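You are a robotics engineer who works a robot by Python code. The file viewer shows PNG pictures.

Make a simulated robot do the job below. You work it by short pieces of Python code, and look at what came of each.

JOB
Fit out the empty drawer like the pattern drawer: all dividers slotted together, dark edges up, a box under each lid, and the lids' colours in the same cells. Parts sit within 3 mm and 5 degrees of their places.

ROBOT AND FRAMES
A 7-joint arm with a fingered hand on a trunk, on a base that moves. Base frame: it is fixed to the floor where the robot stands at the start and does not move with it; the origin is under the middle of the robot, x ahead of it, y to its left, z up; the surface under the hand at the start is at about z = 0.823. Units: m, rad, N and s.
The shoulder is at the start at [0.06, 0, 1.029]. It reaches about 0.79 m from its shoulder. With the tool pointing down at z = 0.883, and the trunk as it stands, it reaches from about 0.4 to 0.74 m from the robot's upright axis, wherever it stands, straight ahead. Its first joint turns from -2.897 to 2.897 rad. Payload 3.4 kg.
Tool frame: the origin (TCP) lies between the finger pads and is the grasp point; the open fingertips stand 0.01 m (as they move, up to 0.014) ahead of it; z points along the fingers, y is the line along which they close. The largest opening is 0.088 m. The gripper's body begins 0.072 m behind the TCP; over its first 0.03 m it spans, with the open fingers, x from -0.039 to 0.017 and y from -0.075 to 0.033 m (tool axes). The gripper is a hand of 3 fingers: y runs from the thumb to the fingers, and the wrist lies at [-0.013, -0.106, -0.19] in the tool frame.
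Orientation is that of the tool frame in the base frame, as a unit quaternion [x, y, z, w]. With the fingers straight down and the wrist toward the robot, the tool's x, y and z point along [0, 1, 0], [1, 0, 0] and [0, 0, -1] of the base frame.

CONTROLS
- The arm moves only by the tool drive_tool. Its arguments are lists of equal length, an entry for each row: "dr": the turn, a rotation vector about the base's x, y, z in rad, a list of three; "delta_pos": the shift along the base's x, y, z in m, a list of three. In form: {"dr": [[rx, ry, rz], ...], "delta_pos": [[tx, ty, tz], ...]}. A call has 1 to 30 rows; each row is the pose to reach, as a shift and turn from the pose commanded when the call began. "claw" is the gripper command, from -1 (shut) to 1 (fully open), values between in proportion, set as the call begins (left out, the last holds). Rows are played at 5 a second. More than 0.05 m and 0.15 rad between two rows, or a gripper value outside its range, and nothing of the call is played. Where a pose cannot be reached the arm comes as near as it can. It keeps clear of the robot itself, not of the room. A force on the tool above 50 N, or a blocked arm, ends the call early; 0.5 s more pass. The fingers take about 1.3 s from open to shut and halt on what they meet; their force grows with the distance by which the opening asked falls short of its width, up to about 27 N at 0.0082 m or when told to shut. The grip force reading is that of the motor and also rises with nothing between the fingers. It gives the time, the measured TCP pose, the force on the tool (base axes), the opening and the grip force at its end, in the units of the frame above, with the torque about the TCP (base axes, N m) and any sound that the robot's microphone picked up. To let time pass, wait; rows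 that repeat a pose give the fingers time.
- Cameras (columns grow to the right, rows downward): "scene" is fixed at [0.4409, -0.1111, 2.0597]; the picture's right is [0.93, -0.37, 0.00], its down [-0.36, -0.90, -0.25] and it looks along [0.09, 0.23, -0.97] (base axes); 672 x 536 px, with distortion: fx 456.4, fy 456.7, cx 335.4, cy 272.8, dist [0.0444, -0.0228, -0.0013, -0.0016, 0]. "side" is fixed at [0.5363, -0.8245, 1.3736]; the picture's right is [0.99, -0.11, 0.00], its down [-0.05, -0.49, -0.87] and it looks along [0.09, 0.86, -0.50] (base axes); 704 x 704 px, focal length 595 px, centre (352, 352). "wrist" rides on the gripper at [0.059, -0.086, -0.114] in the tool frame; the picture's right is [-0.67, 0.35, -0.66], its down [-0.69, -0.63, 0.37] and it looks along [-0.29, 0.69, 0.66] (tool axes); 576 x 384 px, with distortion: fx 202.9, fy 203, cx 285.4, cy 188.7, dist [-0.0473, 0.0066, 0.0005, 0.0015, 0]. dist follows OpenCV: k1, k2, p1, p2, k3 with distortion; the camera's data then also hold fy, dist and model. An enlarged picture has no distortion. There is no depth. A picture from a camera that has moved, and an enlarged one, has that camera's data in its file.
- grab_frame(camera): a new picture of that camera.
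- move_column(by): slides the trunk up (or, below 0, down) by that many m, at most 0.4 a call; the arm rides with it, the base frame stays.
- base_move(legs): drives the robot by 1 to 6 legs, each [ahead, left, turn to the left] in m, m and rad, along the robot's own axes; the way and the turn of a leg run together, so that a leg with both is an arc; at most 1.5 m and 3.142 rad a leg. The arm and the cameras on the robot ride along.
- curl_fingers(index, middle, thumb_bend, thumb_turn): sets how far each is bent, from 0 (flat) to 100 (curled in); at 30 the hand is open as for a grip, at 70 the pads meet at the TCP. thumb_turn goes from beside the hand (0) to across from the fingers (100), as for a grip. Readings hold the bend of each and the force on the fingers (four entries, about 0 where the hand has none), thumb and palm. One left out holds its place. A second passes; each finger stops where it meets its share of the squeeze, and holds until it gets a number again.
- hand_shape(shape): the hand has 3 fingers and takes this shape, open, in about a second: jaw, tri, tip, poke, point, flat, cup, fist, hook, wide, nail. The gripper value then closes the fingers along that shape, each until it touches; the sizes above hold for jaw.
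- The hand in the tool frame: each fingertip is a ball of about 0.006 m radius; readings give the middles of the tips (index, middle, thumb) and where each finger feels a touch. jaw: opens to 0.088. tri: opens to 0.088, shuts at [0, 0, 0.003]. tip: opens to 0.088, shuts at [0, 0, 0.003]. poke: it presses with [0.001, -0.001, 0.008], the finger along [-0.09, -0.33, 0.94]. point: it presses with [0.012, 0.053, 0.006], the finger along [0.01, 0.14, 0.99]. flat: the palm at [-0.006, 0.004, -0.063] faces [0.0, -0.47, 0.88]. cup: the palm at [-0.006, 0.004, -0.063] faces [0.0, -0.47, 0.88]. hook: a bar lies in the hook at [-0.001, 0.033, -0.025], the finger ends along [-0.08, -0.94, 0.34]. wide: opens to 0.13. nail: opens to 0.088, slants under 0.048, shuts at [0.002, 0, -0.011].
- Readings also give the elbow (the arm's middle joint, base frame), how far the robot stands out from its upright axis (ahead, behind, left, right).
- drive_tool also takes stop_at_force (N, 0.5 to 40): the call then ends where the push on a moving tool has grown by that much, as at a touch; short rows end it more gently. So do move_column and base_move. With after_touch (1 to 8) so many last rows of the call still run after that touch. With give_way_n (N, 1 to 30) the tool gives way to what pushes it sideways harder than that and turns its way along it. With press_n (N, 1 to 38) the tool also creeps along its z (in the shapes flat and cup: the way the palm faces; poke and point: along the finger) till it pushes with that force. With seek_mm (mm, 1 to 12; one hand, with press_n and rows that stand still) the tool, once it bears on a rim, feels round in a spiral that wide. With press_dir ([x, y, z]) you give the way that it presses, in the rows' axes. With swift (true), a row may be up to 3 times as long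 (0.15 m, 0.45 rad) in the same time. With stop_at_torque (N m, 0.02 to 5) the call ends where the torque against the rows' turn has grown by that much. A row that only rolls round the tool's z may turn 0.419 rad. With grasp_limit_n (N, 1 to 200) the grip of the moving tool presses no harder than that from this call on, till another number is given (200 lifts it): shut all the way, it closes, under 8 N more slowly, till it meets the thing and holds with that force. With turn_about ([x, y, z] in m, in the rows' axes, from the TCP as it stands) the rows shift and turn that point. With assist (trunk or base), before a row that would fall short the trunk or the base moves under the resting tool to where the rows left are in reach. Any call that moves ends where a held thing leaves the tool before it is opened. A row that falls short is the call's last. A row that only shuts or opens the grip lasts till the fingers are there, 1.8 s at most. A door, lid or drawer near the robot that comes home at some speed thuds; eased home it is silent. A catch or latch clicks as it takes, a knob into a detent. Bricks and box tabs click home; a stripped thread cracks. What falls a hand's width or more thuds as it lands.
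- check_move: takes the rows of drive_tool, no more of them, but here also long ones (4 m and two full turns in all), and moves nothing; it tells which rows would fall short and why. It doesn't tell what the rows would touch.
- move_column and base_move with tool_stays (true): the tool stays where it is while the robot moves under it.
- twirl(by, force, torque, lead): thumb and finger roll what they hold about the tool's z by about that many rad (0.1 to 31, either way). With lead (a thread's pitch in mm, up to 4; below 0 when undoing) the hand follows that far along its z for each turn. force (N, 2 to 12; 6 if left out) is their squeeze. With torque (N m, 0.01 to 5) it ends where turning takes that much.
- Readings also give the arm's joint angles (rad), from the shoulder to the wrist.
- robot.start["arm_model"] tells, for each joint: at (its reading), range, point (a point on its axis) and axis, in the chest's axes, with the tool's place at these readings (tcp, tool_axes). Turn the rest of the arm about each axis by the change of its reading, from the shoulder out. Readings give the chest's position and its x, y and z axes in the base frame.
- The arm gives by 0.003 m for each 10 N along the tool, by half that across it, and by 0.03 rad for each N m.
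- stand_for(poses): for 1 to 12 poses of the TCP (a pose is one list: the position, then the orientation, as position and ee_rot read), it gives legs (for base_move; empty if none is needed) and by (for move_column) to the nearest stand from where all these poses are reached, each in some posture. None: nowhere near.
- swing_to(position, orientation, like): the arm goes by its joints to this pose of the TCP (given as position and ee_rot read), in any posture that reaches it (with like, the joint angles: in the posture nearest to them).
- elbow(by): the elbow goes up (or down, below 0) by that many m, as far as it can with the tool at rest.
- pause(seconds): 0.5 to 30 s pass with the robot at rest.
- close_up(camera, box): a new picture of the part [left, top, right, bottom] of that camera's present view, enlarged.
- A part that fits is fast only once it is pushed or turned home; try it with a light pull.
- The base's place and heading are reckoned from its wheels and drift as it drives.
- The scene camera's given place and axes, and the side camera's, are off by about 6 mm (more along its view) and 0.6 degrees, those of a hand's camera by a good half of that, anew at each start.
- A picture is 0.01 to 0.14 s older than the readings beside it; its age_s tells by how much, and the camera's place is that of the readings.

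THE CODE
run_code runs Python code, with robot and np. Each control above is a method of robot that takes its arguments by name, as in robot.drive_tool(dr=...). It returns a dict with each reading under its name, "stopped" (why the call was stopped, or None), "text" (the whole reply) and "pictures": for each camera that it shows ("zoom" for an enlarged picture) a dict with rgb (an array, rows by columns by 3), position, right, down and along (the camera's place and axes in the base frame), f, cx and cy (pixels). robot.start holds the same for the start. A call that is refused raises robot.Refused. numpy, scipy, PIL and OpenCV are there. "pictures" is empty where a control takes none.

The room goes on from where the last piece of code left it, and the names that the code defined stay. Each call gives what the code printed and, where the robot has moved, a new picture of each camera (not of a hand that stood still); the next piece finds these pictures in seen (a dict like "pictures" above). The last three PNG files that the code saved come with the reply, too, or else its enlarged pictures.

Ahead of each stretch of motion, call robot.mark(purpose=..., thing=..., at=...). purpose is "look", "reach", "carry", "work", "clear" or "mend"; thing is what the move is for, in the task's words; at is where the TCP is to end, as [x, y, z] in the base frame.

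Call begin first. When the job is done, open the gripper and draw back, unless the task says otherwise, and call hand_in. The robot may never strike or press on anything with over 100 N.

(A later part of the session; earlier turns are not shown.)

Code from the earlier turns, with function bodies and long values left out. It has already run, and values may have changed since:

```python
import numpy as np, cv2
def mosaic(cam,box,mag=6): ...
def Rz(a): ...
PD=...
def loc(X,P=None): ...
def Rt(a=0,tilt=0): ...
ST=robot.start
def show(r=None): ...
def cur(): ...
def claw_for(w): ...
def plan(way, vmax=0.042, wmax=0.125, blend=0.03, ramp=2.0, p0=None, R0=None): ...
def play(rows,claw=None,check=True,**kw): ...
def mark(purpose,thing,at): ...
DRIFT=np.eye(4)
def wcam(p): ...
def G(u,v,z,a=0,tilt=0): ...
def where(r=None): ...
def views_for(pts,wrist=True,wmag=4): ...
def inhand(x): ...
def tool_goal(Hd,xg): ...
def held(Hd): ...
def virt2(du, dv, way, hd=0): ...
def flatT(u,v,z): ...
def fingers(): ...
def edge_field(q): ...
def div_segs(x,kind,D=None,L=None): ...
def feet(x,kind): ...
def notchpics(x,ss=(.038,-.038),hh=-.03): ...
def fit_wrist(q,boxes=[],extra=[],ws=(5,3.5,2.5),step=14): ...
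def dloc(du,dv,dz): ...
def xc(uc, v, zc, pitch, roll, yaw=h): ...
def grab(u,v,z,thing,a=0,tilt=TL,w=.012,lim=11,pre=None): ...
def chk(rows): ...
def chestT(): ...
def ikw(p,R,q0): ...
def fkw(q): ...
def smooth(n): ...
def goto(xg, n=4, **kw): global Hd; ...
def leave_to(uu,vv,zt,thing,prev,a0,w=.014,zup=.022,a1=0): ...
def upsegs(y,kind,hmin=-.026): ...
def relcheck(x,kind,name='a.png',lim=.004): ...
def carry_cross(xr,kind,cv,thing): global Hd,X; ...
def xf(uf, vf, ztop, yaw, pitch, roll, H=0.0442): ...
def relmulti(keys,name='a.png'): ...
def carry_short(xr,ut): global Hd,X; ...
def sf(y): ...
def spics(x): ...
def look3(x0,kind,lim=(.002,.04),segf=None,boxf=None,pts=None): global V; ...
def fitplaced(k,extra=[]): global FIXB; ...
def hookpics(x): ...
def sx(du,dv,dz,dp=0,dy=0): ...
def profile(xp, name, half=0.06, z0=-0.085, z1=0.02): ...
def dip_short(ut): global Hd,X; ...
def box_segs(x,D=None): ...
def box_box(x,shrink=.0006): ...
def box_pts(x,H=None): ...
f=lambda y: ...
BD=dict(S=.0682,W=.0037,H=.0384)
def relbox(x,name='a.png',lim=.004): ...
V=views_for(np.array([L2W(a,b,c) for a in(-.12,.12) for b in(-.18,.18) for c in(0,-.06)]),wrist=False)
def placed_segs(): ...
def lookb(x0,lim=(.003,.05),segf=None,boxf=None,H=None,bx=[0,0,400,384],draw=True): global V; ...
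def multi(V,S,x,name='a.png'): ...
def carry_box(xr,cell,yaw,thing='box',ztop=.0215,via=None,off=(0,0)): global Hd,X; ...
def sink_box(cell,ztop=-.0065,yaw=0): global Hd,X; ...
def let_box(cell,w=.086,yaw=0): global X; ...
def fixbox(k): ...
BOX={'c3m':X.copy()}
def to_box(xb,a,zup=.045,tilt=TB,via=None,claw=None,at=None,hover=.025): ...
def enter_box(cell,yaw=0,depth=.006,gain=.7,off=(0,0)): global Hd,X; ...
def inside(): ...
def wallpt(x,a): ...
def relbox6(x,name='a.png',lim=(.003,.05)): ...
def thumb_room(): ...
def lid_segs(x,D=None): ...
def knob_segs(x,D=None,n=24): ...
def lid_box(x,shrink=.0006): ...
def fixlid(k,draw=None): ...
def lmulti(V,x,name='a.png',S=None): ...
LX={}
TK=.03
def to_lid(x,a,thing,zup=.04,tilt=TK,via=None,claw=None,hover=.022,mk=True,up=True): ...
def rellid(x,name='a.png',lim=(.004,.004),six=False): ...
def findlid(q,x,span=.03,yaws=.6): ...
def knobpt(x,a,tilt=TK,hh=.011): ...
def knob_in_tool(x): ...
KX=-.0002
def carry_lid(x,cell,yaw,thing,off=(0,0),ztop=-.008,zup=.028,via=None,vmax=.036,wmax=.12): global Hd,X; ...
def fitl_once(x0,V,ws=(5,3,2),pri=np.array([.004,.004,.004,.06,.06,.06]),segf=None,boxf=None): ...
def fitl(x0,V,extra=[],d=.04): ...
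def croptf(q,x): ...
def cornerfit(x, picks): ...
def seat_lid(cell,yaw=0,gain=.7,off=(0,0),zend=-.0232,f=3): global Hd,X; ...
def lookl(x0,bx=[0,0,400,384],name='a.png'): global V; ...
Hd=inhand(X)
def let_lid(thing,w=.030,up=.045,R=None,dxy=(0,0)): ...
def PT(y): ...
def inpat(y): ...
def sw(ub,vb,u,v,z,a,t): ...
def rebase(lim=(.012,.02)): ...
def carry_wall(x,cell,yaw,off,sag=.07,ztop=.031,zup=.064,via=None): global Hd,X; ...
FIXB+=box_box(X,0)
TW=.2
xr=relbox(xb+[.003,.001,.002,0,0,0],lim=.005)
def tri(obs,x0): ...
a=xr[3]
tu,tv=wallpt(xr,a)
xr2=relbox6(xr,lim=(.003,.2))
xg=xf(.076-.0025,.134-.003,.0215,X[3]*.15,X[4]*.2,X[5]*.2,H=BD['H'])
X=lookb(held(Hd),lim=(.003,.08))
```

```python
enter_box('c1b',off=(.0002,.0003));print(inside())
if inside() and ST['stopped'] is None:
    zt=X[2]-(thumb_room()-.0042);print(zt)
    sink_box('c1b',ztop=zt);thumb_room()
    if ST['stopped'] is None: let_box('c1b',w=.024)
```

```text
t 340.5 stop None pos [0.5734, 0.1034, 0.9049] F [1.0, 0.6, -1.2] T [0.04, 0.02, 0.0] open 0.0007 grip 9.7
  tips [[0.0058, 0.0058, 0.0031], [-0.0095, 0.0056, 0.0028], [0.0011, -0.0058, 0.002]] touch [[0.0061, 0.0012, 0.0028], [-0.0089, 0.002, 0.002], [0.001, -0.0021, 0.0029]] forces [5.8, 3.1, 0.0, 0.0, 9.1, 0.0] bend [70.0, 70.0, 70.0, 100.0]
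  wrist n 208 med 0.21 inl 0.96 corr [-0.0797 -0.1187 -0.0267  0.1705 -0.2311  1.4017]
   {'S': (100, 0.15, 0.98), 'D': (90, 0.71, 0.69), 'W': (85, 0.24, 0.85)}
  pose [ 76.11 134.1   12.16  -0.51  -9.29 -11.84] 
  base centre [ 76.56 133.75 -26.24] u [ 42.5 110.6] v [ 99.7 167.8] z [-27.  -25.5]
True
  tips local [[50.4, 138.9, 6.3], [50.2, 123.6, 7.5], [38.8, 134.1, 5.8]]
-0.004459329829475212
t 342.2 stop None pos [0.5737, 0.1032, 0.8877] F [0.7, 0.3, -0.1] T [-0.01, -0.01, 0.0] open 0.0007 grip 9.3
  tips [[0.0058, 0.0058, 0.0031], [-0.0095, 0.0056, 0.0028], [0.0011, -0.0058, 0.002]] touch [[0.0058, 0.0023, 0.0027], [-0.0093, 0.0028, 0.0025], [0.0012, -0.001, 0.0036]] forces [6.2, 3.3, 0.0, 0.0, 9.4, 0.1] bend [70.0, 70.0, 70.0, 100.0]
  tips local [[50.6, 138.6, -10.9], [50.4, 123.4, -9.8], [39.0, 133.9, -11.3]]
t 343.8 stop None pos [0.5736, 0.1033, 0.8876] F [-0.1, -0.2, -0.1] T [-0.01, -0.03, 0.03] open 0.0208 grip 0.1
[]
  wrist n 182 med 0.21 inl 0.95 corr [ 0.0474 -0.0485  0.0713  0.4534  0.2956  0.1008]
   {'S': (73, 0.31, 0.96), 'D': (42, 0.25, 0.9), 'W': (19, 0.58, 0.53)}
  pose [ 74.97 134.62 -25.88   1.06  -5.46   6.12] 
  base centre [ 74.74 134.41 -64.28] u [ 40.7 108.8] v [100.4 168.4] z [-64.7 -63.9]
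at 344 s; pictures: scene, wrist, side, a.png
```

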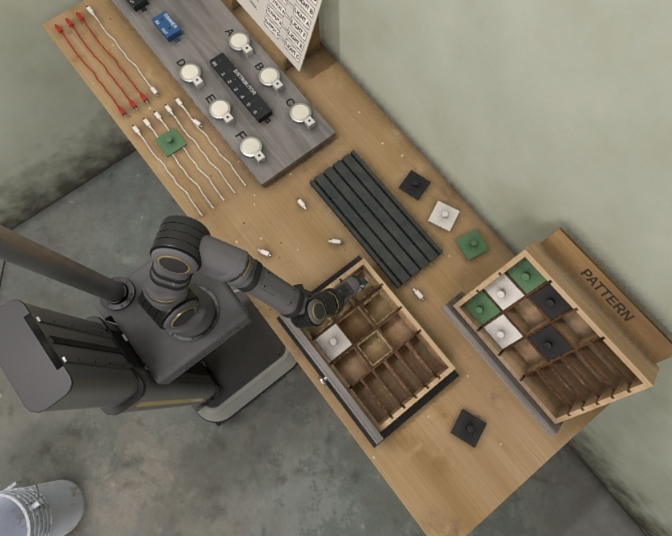

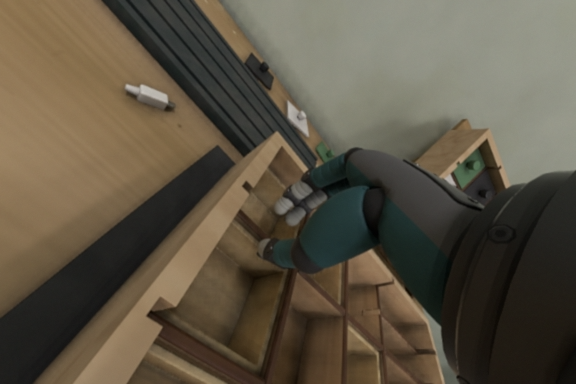

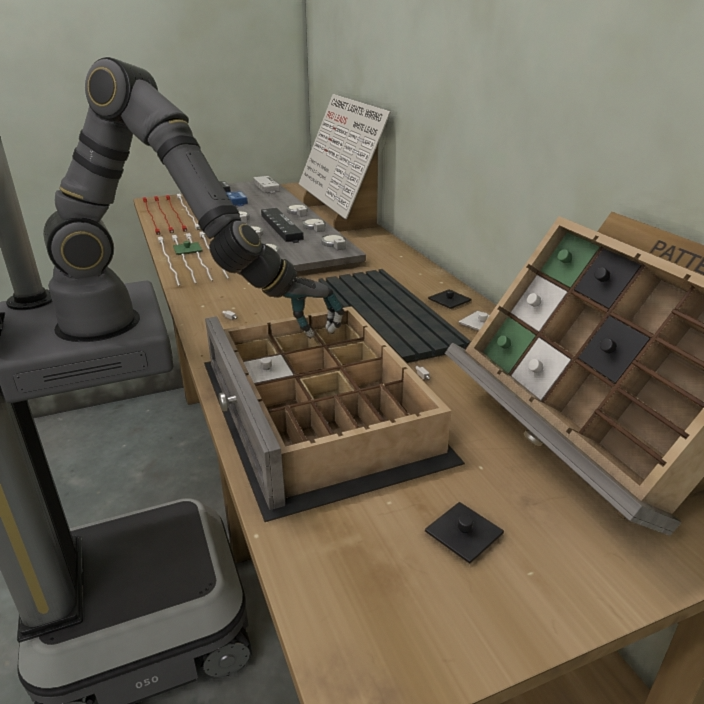

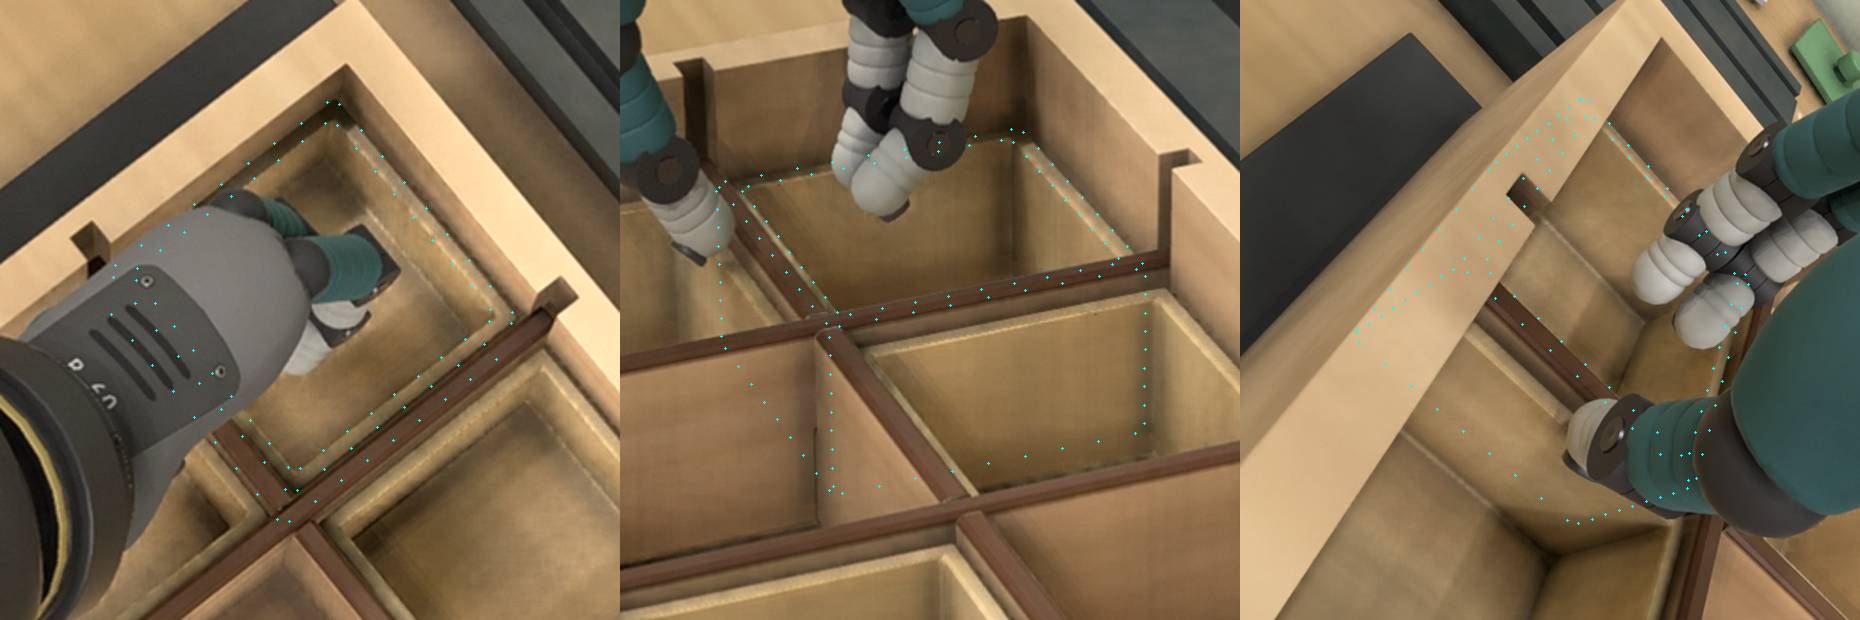

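```python
BOX['c1b']=X; FIXB+=box_box(X,0)
ZL=-.0687
def knobpt(x,a,tilt=TK,hh=.011,ky=.0005):
    Rl=Rz(-PD['yaw'])@Rt(a,tilt).as_matrix();return np.array(x[:3])+[0,0,hh]-Rl@[KX,ky,.003]
KX=-.0008
xl=LX['g2'].copy();xl[2]=ZL;a=np.radians(37)
print(virt2(0,0,[G(.04,.134,.04,0,.15),G(*knobpt(xl,a)[:2],.02,a,TK),G(*knobpt(xl,a),a,TK),G(*knobpt(xl,a)[:2],.04,a,TK),G(-.076,.134,.04,a,TK),G(-.076,.134,-.008,a,TK)]))
p0,R0=cur();t=knobpt(xl,a);mark('reach','green lid',G(*t)[0])
rows=plan([(p0+[0,0,.048],R0),G(t[0]+.005,t[1]-.03,.018,a,TK),G(t[0],t[1],t[2]+.022,a,TK)],blend=[.025,.035],vmax=.042,wmax=.13,ramp=2.5);print(len(rows))
print([tuple(np.round(loc((DRIFT@np.r_[p0+r_[:3],1])[:3]),3).tolist()) for r_ in rows])
r=play(rows,claw=claw_for(.034));show();print(where(),ST['joint angles'])
xr=rellid(xl,lim=(.006,.01));knob_in_tool(xr)
```

```text
would fall short: row 2, 3, 4, 5, 6, 8, 9, 10 (row 2: joint 4 at its end (1 is at the shoulder); short by 0.06 m and 0.07 rad; another posture of the arm reaches the last pose; with assist the robot looks for a place from which the rows are in reach)

21
[(0.044, 0.133, -0.0), (0.044, 0.134, 0.024), (0.038, 0.168, 0.038), (0.03, 0.208, 0.037), (0.022, 0.249, 0.036), (0.014, 0.289, 0.034), (0.006, 0.33, 0.033), (-0.001, 0.37, 0.032), (-0.009, 0.41, 0.03), (-0.017, 0.451, 0.029), (-0.025, 0.491, 0.028), (-0.033, 0.532, 0.027), (-0.04, 0.572, 0.025), (-0.048, 0.612, 0.024), (-0.056, 0.653, 0.023), (-0.064, 0.693, 0.021), (-0.072, 0.734, 0.02), (-0.079, 0.774, 0.017), (-0.085, 0.807, -0.005), (-0.087, 0.819, -0.026), (-0.088, 0.824, -0.033)]
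Traceback (most recent call last):
  File "code197", line 11, in <module>
    r=play(rows,claw=claw_for(.034));show();print(where(),ST['joint angles'])
  File "code16", line 30, in play
    if not t.startswith('every row'): raise RuntimeError(t)
                                      ^^^^^^^^^^^^^^^^^^^^^
RuntimeError: would fall short: row 7, 8, 9, 10, 11, 12, 13, 14, 15, 16, 17, 18, 19, 20, 21 (row 7: joint 4 at its end (1 is at the shoulder); short by 0.027 m and 0.017 rad; another posture of the arm reaches the last pose; with assist the robot looks for a place from which the rows are in reach)
fingertips at the last pose, as now bent (base frame): [[0.258, 0.746, 0.86], [0.269, 0.737, 0.861], [0.241, 0.714, 0.86]]
at 344 s; pictures: scene, wrist, side
```

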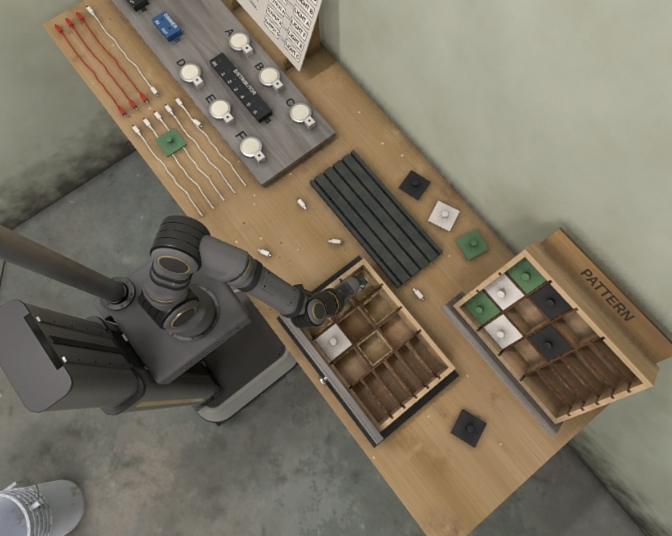

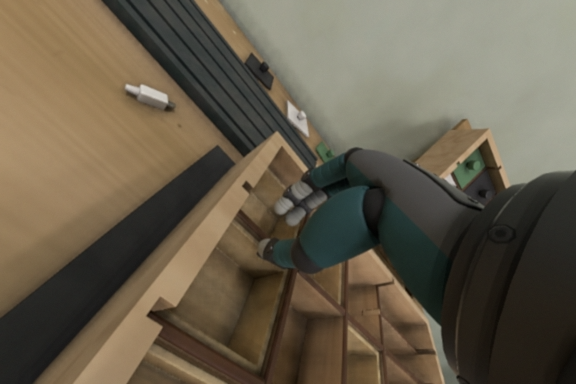

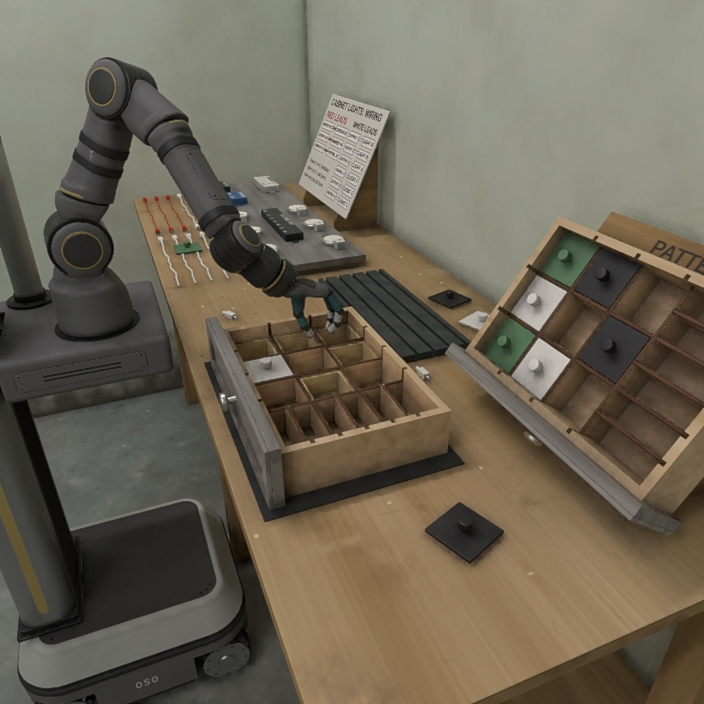

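```python
way=[(p0+[0,0,.048],R0),G(.075,.42,.04,.45,.06),G(t[0]+.012,t[1]-.03,.022,a,TK),G(t[0],t[1],t[2]+.022,a,TK)]
print(virt2(0,0,way+[G(*t,a,TK),G(t[0],t[1],.03,a,TK),G(.07,.45,.045,a,TK),G(.03,.28,.045,a,TK),G(-.07,.128,.04,a,TK),G(-.076,.134,-.008,a,TK)]))
rows=plan(way,blend=[.025,.15,.035],vmax=.043,wmax=.13,ramp=2.5);print(len(rows))
print([tuple(np.round(loc((DRIFT@np.r_[p0+r_[:3],1])[:3]),3).tolist()) for r_ in rows])
r=play(rows,claw=claw_for(.034));show();print(where(),ST['joint angles'])
xr=rellid(xl,lim=(.006,.01));knob_in_tool(xr)
```

```text
every row is in reach

21
[(0.044, 0.133, -0.0), (0.045, 0.134, 0.025), (0.048, 0.17, 0.04), (0.053, 0.212, 0.04), (0.057, 0.254, 0.04), (0.061, 0.295, 0.04), (0.063, 0.338, 0.04), (0.061, 0.38, 0.039), (0.057, 0.421, 0.038), (0.049, 0.463, 0.037), (0.038, 0.503, 0.036), (0.025, 0.543, 0.034), (0.009, 0.582, 0.032), (-0.006, 0.621, 0.03), (-0.022, 0.66, 0.028), (-0.038, 0.699, 0.027), (-0.054, 0.738, 0.025), (-0.07, 0.777, 0.021), (-0.082, 0.808, -0.004), (-0.087, 0.82, -0.025), (-0.088, 0.824, -0.033)]
t 349.2 stop None pos [0.2531, 0.7281, 0.8624] F [1.0, 0.0, 0.5] T [-0.01, -0.01, 0.0] open 0.032 grip 0.0
(array([-0.0872,  0.8228, -0.0337]), array([ 0.0093, -0.0363,  0.6481])) [-1.044, 0.559, 0.197, 1.749, -1.129, 0.48, 1.473]
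   {'W': (112, 0.24, 0.99)}
  pose [-85.3 825.6 -67.7 -10.9   0.    0. ]  seen - known mm [1.91 2.2  0.96 0.75 0.   0.  ]
  knob in tool [ 1.1  2.4 23.1]
at 349 s; pictures: scene, wrist, side, a.png
```

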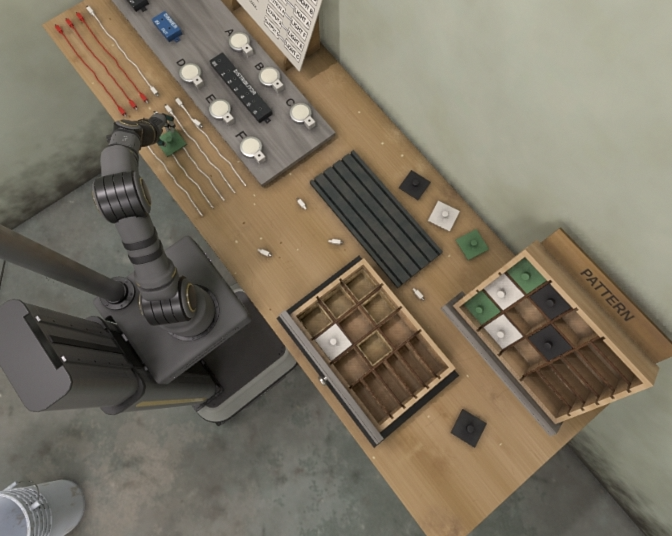

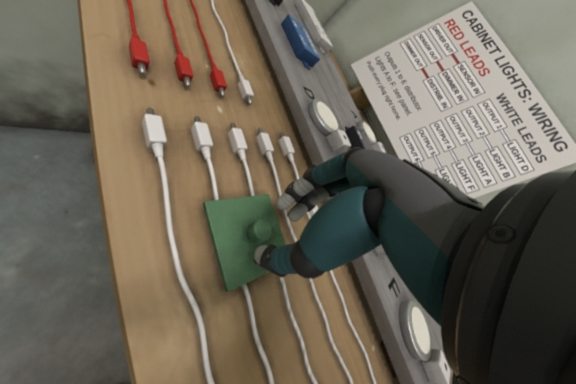

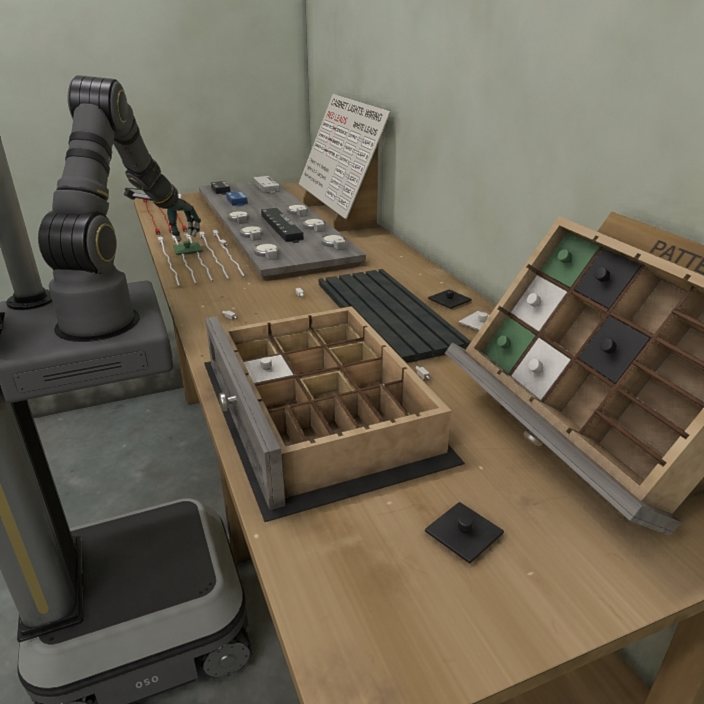

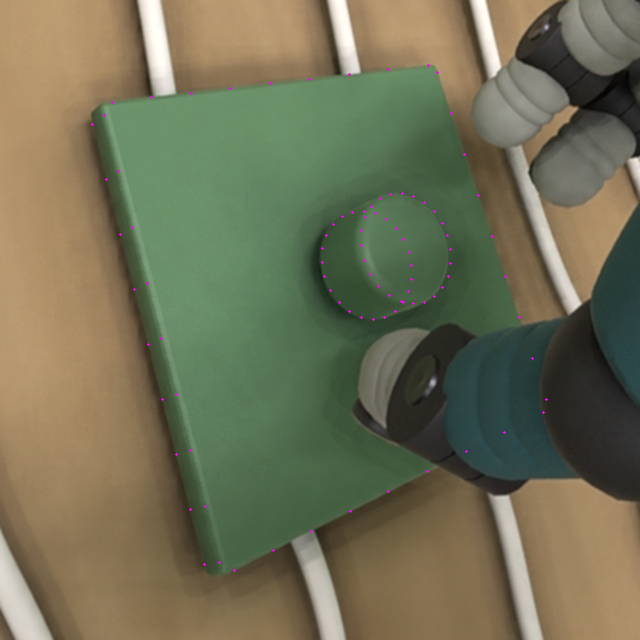

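```python
def down_to_knob(x,a,tilt=TK,hh=.011,w=.028,ky=.0005,**kw):
    t=knobpt(x,a,tilt,hh,ky)
    r=play(plan([G(*t,a,tilt)],vmax=.009,blend=.004,ramp=1.5),claw=None if w is None else claw_for(w),**kw);show();print(where())
    y=rellid(x,lim=(.003,.01));k=knob_in_tool(y);return y,k
def pinch_knob(x,k,lim=5,dz=0):
    Rm=cur()[1].as_matrix();ex=k[0]-KX;d=Rm@np.array([ex if abs(ex)>.0007 else 0,0,0])+[0,0,dz]
    r=play([np.r_[d,0,0,0]]*4,claw=-1,check=False,grasp_limit_n=lim);show();fingers()
    y=rellid(x,lim=(.003,.08),six=True);knob_in_tool(y);return y
xr,k=down_to_knob(xr,a)
if abs(k[0]-KX)<.0025 and abs(k[1])<.004 and abs(k[2]-.003)<.002: xr2=pinch_knob(xr,k)
```

```text
t 350.3 stop None pos [0.2519, 0.7319, 0.8439] F [0.0, -0.1, -0.6] T [-0.02, 0.03, 0.03] open 0.0272 grip 0.1
(array([-0.0873,  0.8268, -0.0522]), array([ 0.0069, -0.0228,  0.6463]))
   {'W': (111, 0.23, 0.99)}
  pose [-86.3 825.7 -67.8 -11.5   0.    0. ]  seen - known mm [-0.96  0.13 -0.05 -0.57  0.    0.  ]
  knob in tool [-1.5  0.1  4.6]
t 351.9 stop None pos [0.2516, 0.732, 0.8438] F [0.5, 1.1, -0.6] T [0.0, 0.01, 0.0] open 0.009 grip 3.6
  tips [[0.0047, 0.0101, 0.0046], [-0.01, 0.0097, 0.003], [0.0, -0.0138, 0.0035]] touch [[0.0028, 0.0059, 0.0042], [-0.0072, 0.0061, 0.0038], [-0.0013, -0.0105, 0.0025]] forces [4.4, 1.0, 0.0, 0.0, 4.7, 0.0] bend [65.0, 66.0, 64.0, 100.0]
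   {'W': (120, 0.2, 1.0)}
  pose [-87.  824.1 -67.8  45.5  -4.1   7.8]  seen - known mm [-0.77 -1.57  0.   56.95 -4.11  7.76]
  knob in tool [-2.6 -1.3  4.5]
at 352 s; pictures: scene, wrist, side, a.png
```

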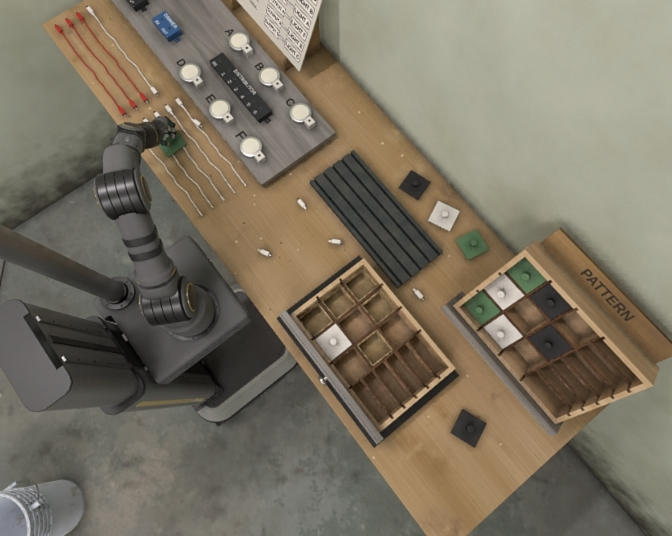

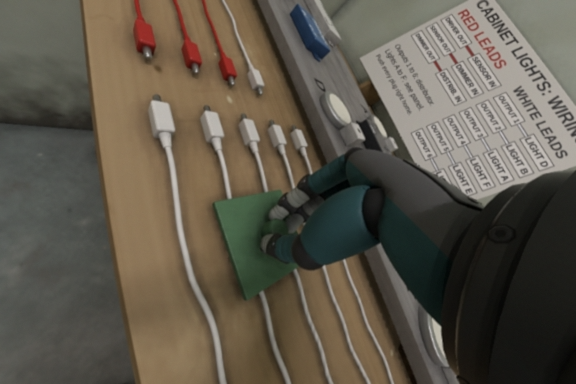

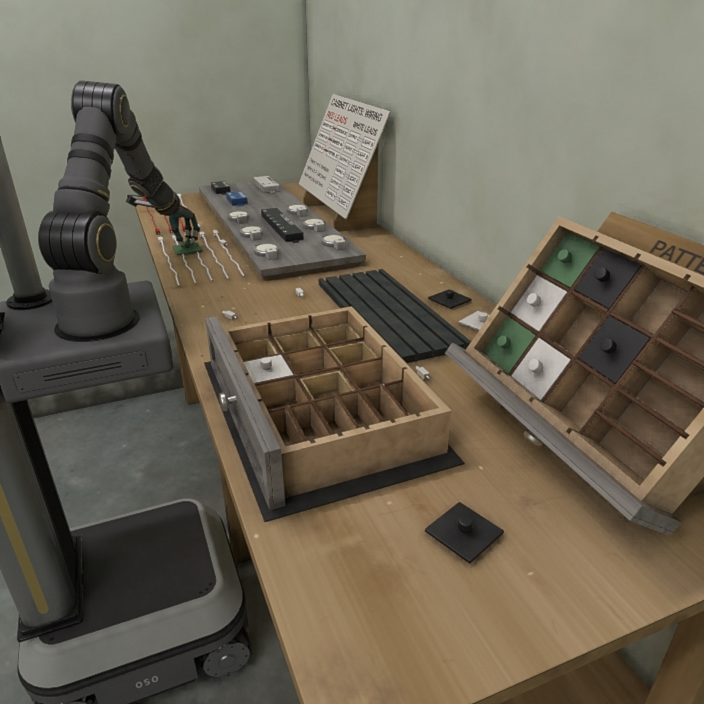

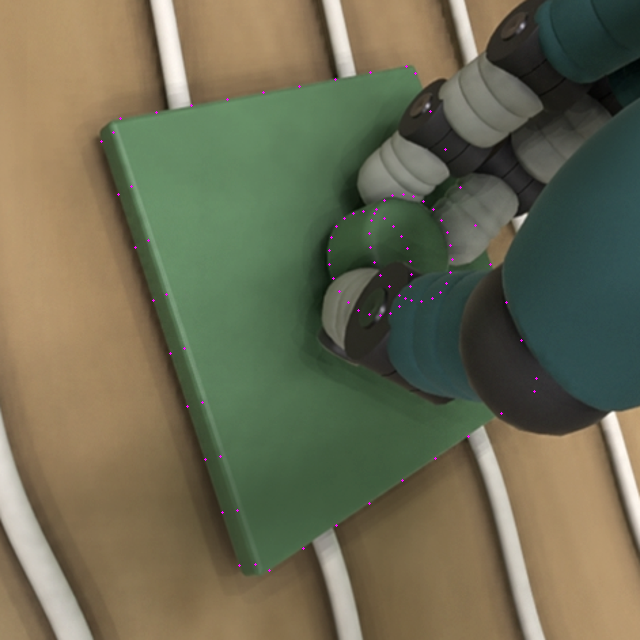

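```python
X=np.r_[xr2[:4],0,0];Hd=inhand(X)
mark('carry','green lid',G(-.076,.134,-.006)[0])
p0,R0=cur();r=play(plan([(p0+[0,0,.03],R0)],vmax=.016,ramp=1.5));show();fingers()
xr2=rellid(held(Hd),lim=(.002,.06),six=True);knob_in_tool(xr2)
```

```text
t 353.1 stop None pos [0.2527, 0.7291, 0.8745] F [-0.4, -1.0, 0.0] T [0.0, 0.01, 0.01] open 0.0083 grip 4.7
  tips [[0.0058, 0.0087, 0.0037], [-0.0097, 0.0097, 0.0036], [0.0, -0.0138, 0.0035]] touch [[0.0042, 0.0057, 0.0042], [-0.0063, 0.0058, 0.0023], [-0.001, -0.0092, 0.0032]] forces [5.3, 1.0, 0.0, 0.1, 6.1, 0.1] bend [66.0, 67.0, 64.0, 100.0]
   {'W': (119, 0.28, 0.98)}
  pose [-88.1 822.3 -38.7  75.4 -31.7  15.4]  seen - known mm [ -1.32   1.27  -1.6   29.94 -31.65  15.4 ]
  knob in tool [-0.6 -1.4  6.1]
at 353 s; pictures: scene, wrist, side, a.png
```

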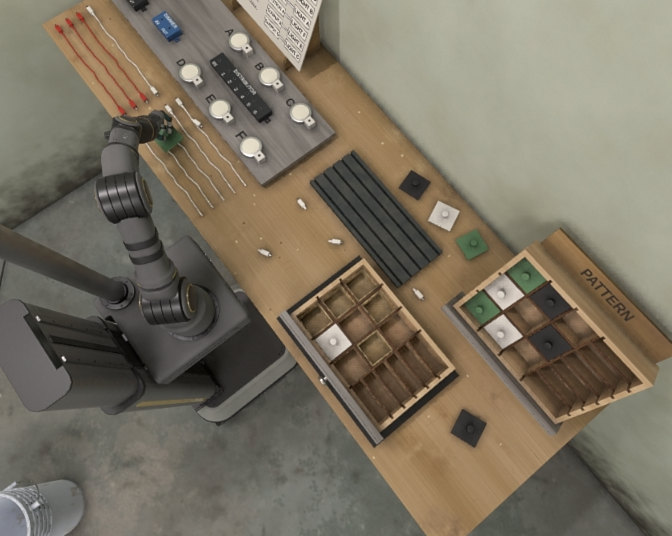

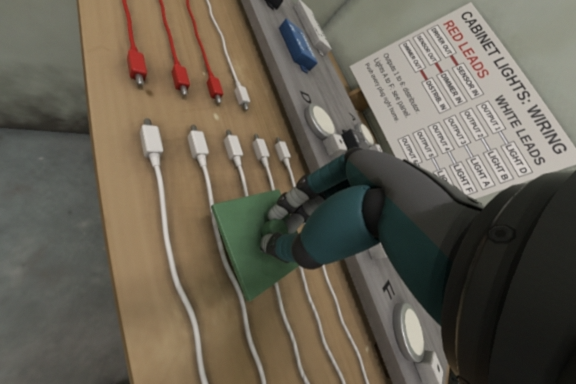

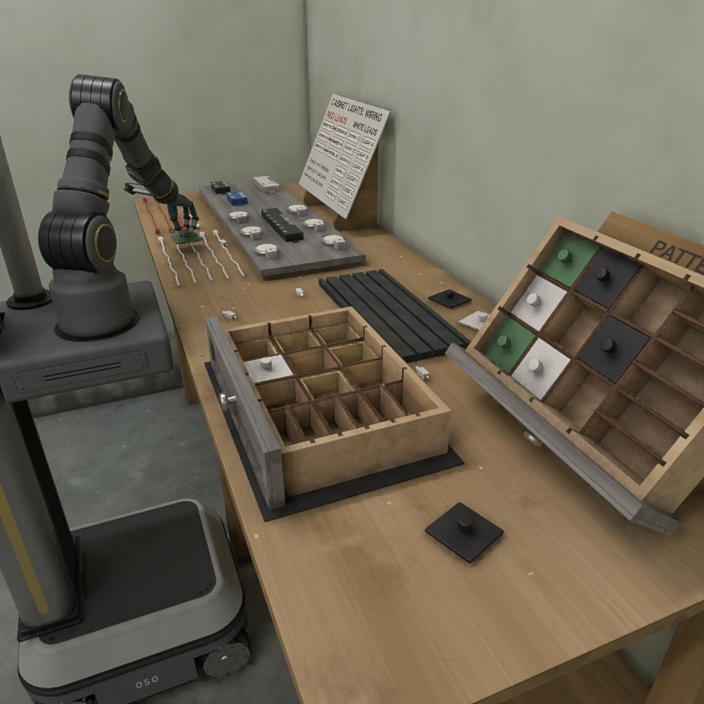

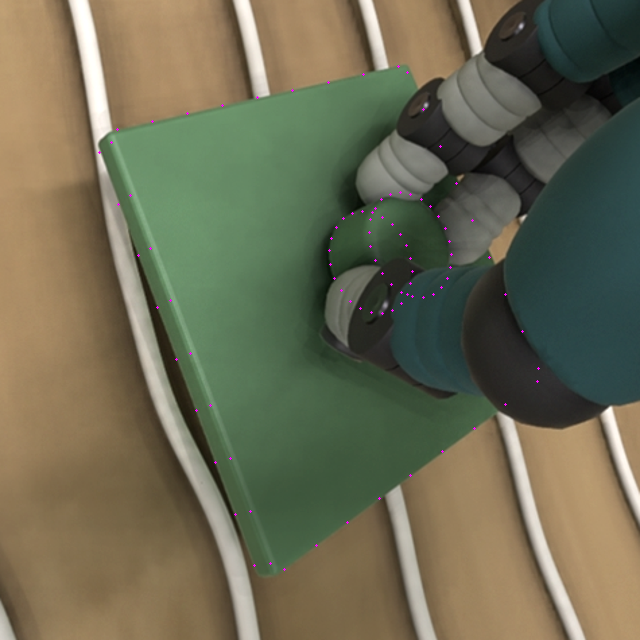

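```python
X=held(Hd);X[3]=xr2[3];X[:2]=(X[:2]+xr2[:2])/2;X[4:]=xr2[4:]/2
Hd=inhand(X);p0,R0=cur()
tg=lambda u,v,z,yw=0:tool_goal(Hd,np.array([u,v,z,yw,0,0]))
way=[(p0+np.array(dloc(.01,-.02,.05))[:3],R0),tg(.075,.46,.03,.04),tg(.03,.27,.03,.02),tg(-.069,.127,.026),tg(-.069,.127,-.008)]
rows=plan(way,blend=[.03,.16,.08,.02],vmax=.04,wmax=.12,ramp=3);print(len(rows))
print([tuple(np.round(loc((DRIFT@np.r_[p0+r_[:3],1])[:3])-[0,0,.0225],3).tolist()) for r_ in rows])
r=play(rows);show();print(where(),ST['joint angles']);fingers();print(np.round(held(Hd)*1000,1))
X=lookl(held(Hd))
```

```text
24
[(-0.086, 0.822, -0.038), (-0.083, 0.814, -0.021), (-0.074, 0.795, 0.002), (-0.058, 0.761, 0.008), (-0.042, 0.726, 0.01), (-0.027, 0.69, 0.012), (-0.011, 0.655, 0.013), (0.005, 0.62, 0.015), (0.02, 0.585, 0.017), (0.033, 0.549, 0.018), (0.045, 0.512, 0.02), (0.053, 0.474, 0.021), (0.058, 0.436, 0.022), (0.057, 0.397, 0.023), (0.051, 0.359, 0.023), (0.041, 0.322, 0.023), (0.028, 0.286, 0.023), (0.012, 0.251, 0.022), (-0.008, 0.218, 0.021), (-0.029, 0.186, 0.021), (-0.051, 0.154, 0.02), (-0.068, 0.13, 0.01), (-0.069, 0.129, -0.009), (-0.069, 0.129, -0.015)]
t 359.2 stop None pos [0.4657, 0.0693, 0.9031] F [-0.1, 0.5, 0.5] T [-0.02, 0.01, -0.04] open 0.0079 grip 5.1
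(array([-0.0687,  0.1308,  0.007 ]), array([ 0.0247, -0.0398,  0.5696])) [0.614, 0.227, -0.482, 2.119, 0.908, 1.122, -2.199]
  tips [[0.0058, 0.0087, 0.0037], [-0.0093, 0.01, 0.0029], [0.0012, -0.0123, 0.0034]] touch [[0.0034, 0.0055, 0.0043], [-0.0061, 0.0061, 0.0036], [-0.0005, -0.0092, 0.0037]] forces [4.7, 1.6, 0.0, 0.0, 5.3, 0.0] bend [66.0, 66.0, 65.0, 100.0]
[-68.9 129.   -8.5  -1.1   6.6  -3. ]
  wrist n 142 med 0.12 inl 0.92 corr [ 0.5298 -1.0003  2.3251 -0.3115 10.6451  3.3395]
  pose [-68.4 129.1  -8.9   2.7  17.9 -13.4] 59 {'S': (25, 0.66), 'D': (38, 0.55), 'W': (80, 0.48)}
at 359 s; pictures: scene, wrist, side, a.png
```

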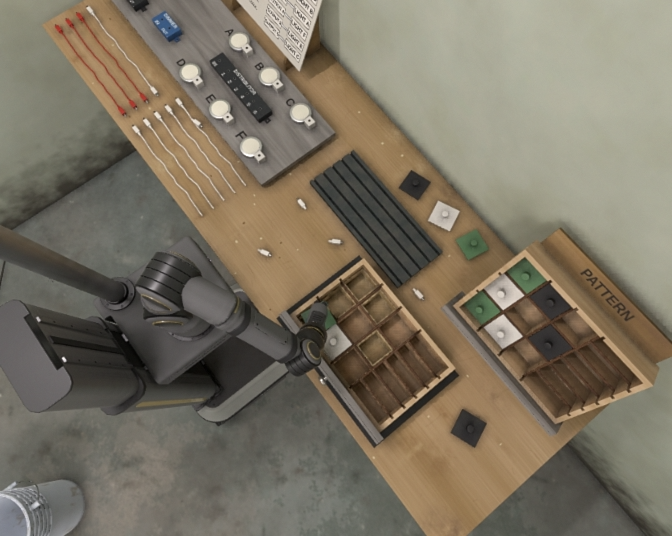

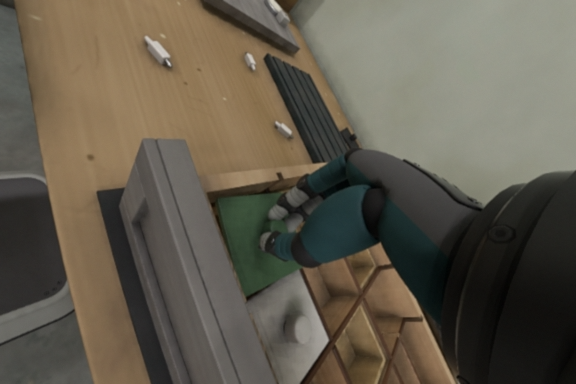

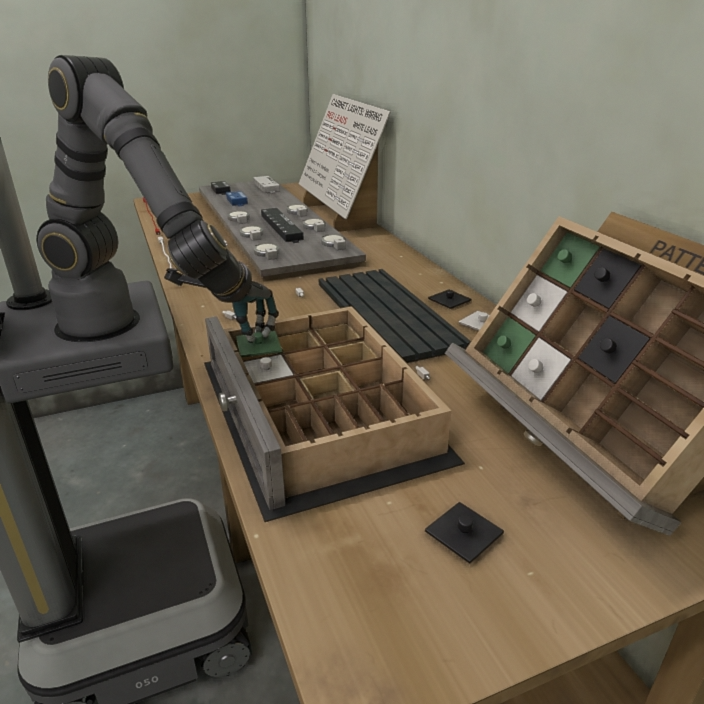

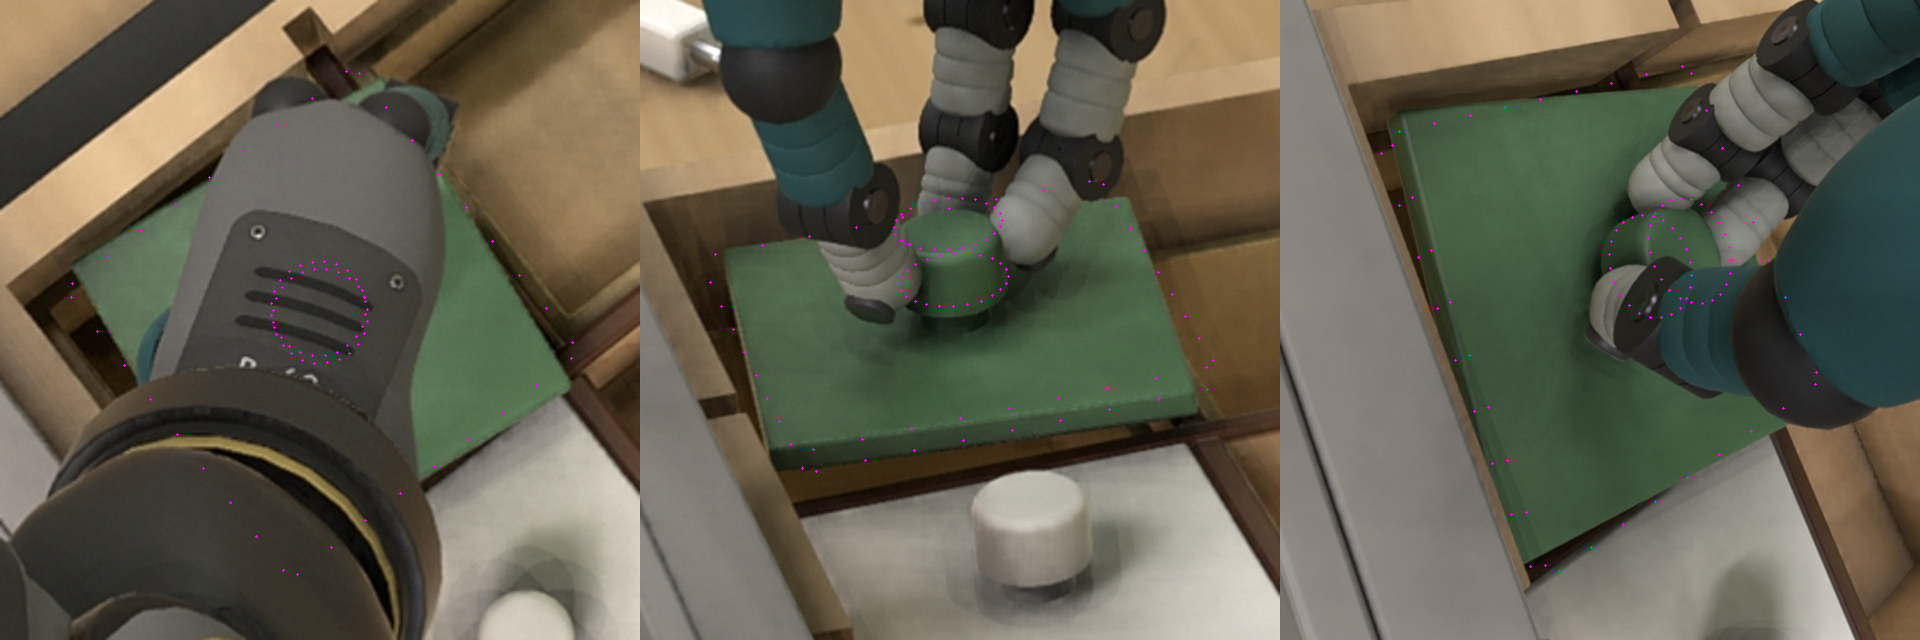

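```python
y=cornerfit(X,[(75,262,0),(571,385,0),(725,247,0),(770,447,0),(1196,392,0),(1128,199,0),(772,470,-.0045),(1197,412,-.0045),(1399,112,0)]);print(np.round(y*1000,1))
y2,sc,inf=fitl_once(y,V,ws=(3,2));print(np.round(y2*1000,1),sc,inf);lmulti(V,y2)
y3,sc,inf=fitl_once(y,{k:V[k] for k in 'SD'},ws=(3,2));print(np.round(y3*1000,1),sc,inf)
print(np.round(np.array([loc(p) for p in box_pts(y2,.0045)[1::2]])*1000,1))
```

```text
corner res px [-3.  1.  0. -0.  0.  2.  0. -1. -1. -2. -0. -0.  1.  1. -1.  2.  3. -1.]
[ -68.8  128.6  -10.4 -120.3    8.1    1.6]
[ -69.1  128.6  -10.2 -107.9   21.    -1.1] 101.27388766759056 {'S': (41, 0.4), 'D': (89, 0.64), 'W': (77, 0.18)}
[ -69.   128.6  -10.2 -110.6   20.7   -2. ] 50.26703032555051 {'S': (39, 0.44), 'D': (91, 0.63)}
[[ -31.6  158.9  -13.9]
 [ -38.9   91.3  -15.3]
 [ -99.2  166.2  -14. ]
 [-106.5   98.6  -15.4]]
at 359 s; pictures: a.png
```

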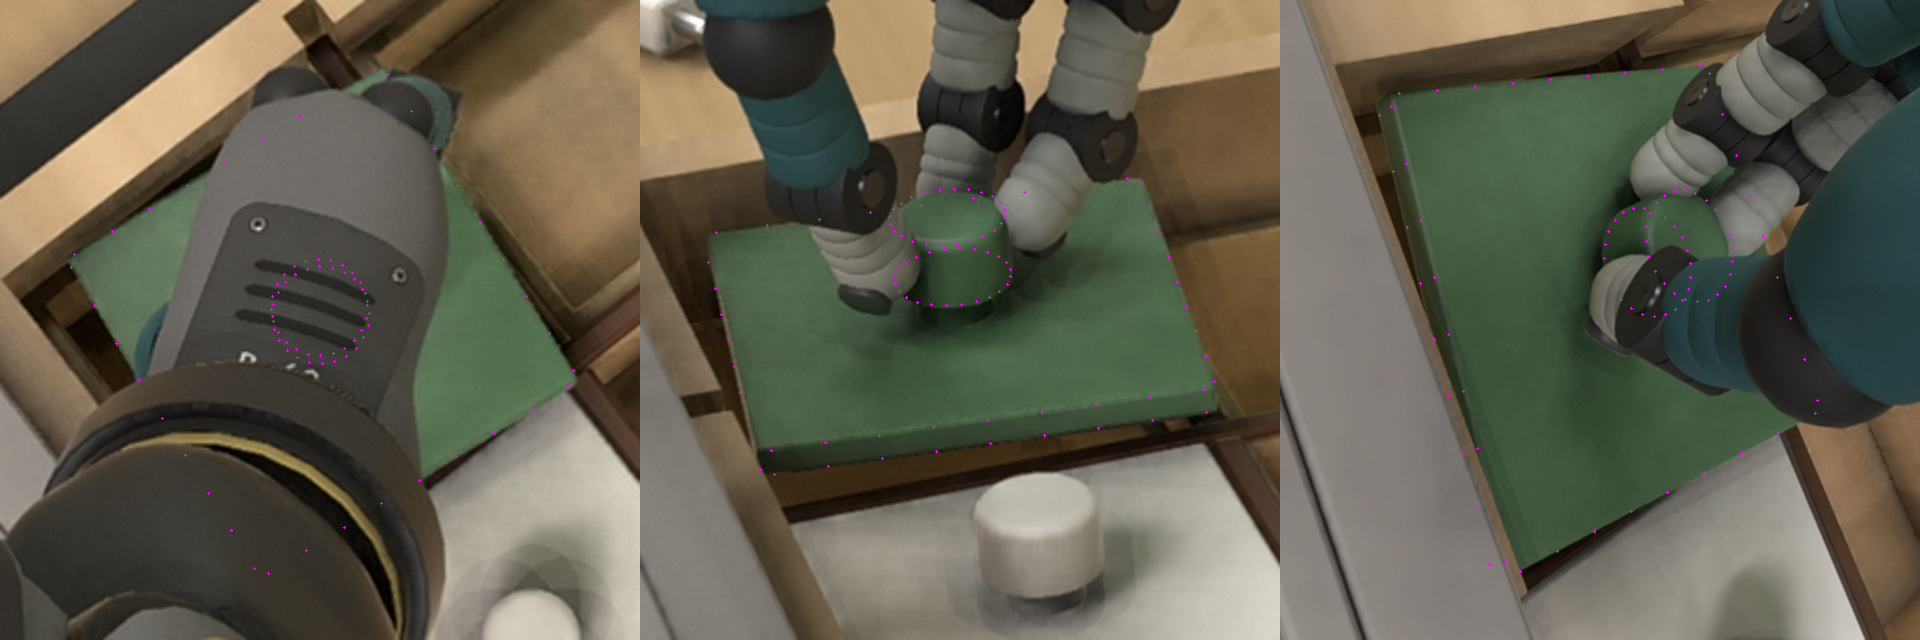

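```python
X=y2.copy();X[4]=.016
def lookl(x0,bx=[0,0,400,384],name='a.png',yaws=(0,)):
    global V
    V=views_for(box_pts(x0,.004),wrist=False)
    V['W']=fit_wrist(wcam(mosaic('wrist',bx,mag=4)),lid_box(x0,-.004),extra=placed_segs())
    out=[fitl_once(x0+np.array([0,0,dz,dy,0,0]),V,ws=(5,3,2)) for dy in yaws for dz in((0,-.0013) if len(yaws)>1 else (0,))]
    out.sort(key=lambda o:-o[1]);x,sc,inf=out[0];print('  pose',np.round(x*1000,1),[int(o[1]) for o in out],inf)
    lmulti(V,x,name);return x
r=goto([-.076+.002,.134-.002,-.0125,-.008,.005,0],n=5,stop_at_force=3);fingers();print(np.round(held(Hd)*1000,1))
X=lookl(held(Hd),yaws=(0,-.04,.04))
```

```text
t 360.9 stop None pos [0.4601, 0.0706, 0.901] F [0.4, 0.2, -0.6] T [0.03, 0.01, -0.02] open 0.0084 grip 5.0
  tips [[0.0058, 0.0087, 0.0037], [-0.0093, 0.01, 0.0029], [-0.0002, -0.0131, 0.0023]] touch [[0.002, 0.0069, 0.0044], [-0.0066, 0.0073, 0.0026], [-0.0018, -0.0089, 0.0031]] forces [4.5, 2.2, 0.1, 0.1, 5.8, 0.0] bend [66.0, 66.0, 64.0, 100.0]
[-73.9 131.3 -12.2 -14.4   5.8  -1.8]
  wrist n 79 med 0.13 inl 0.91 corr [ 1.411  -0.2022  1.139  -1.5352  9.3817  3.5996]
  pose [-73.1 131.3 -12.   13.4 -29.   15.4] [74, 73, 72, 70, 68, 57] {'S': (41, 0.46), 'D': (77, 0.46), 'W': (35, 0.22)}
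at 361 s; pictures: scene, wrist, side, a.png
```

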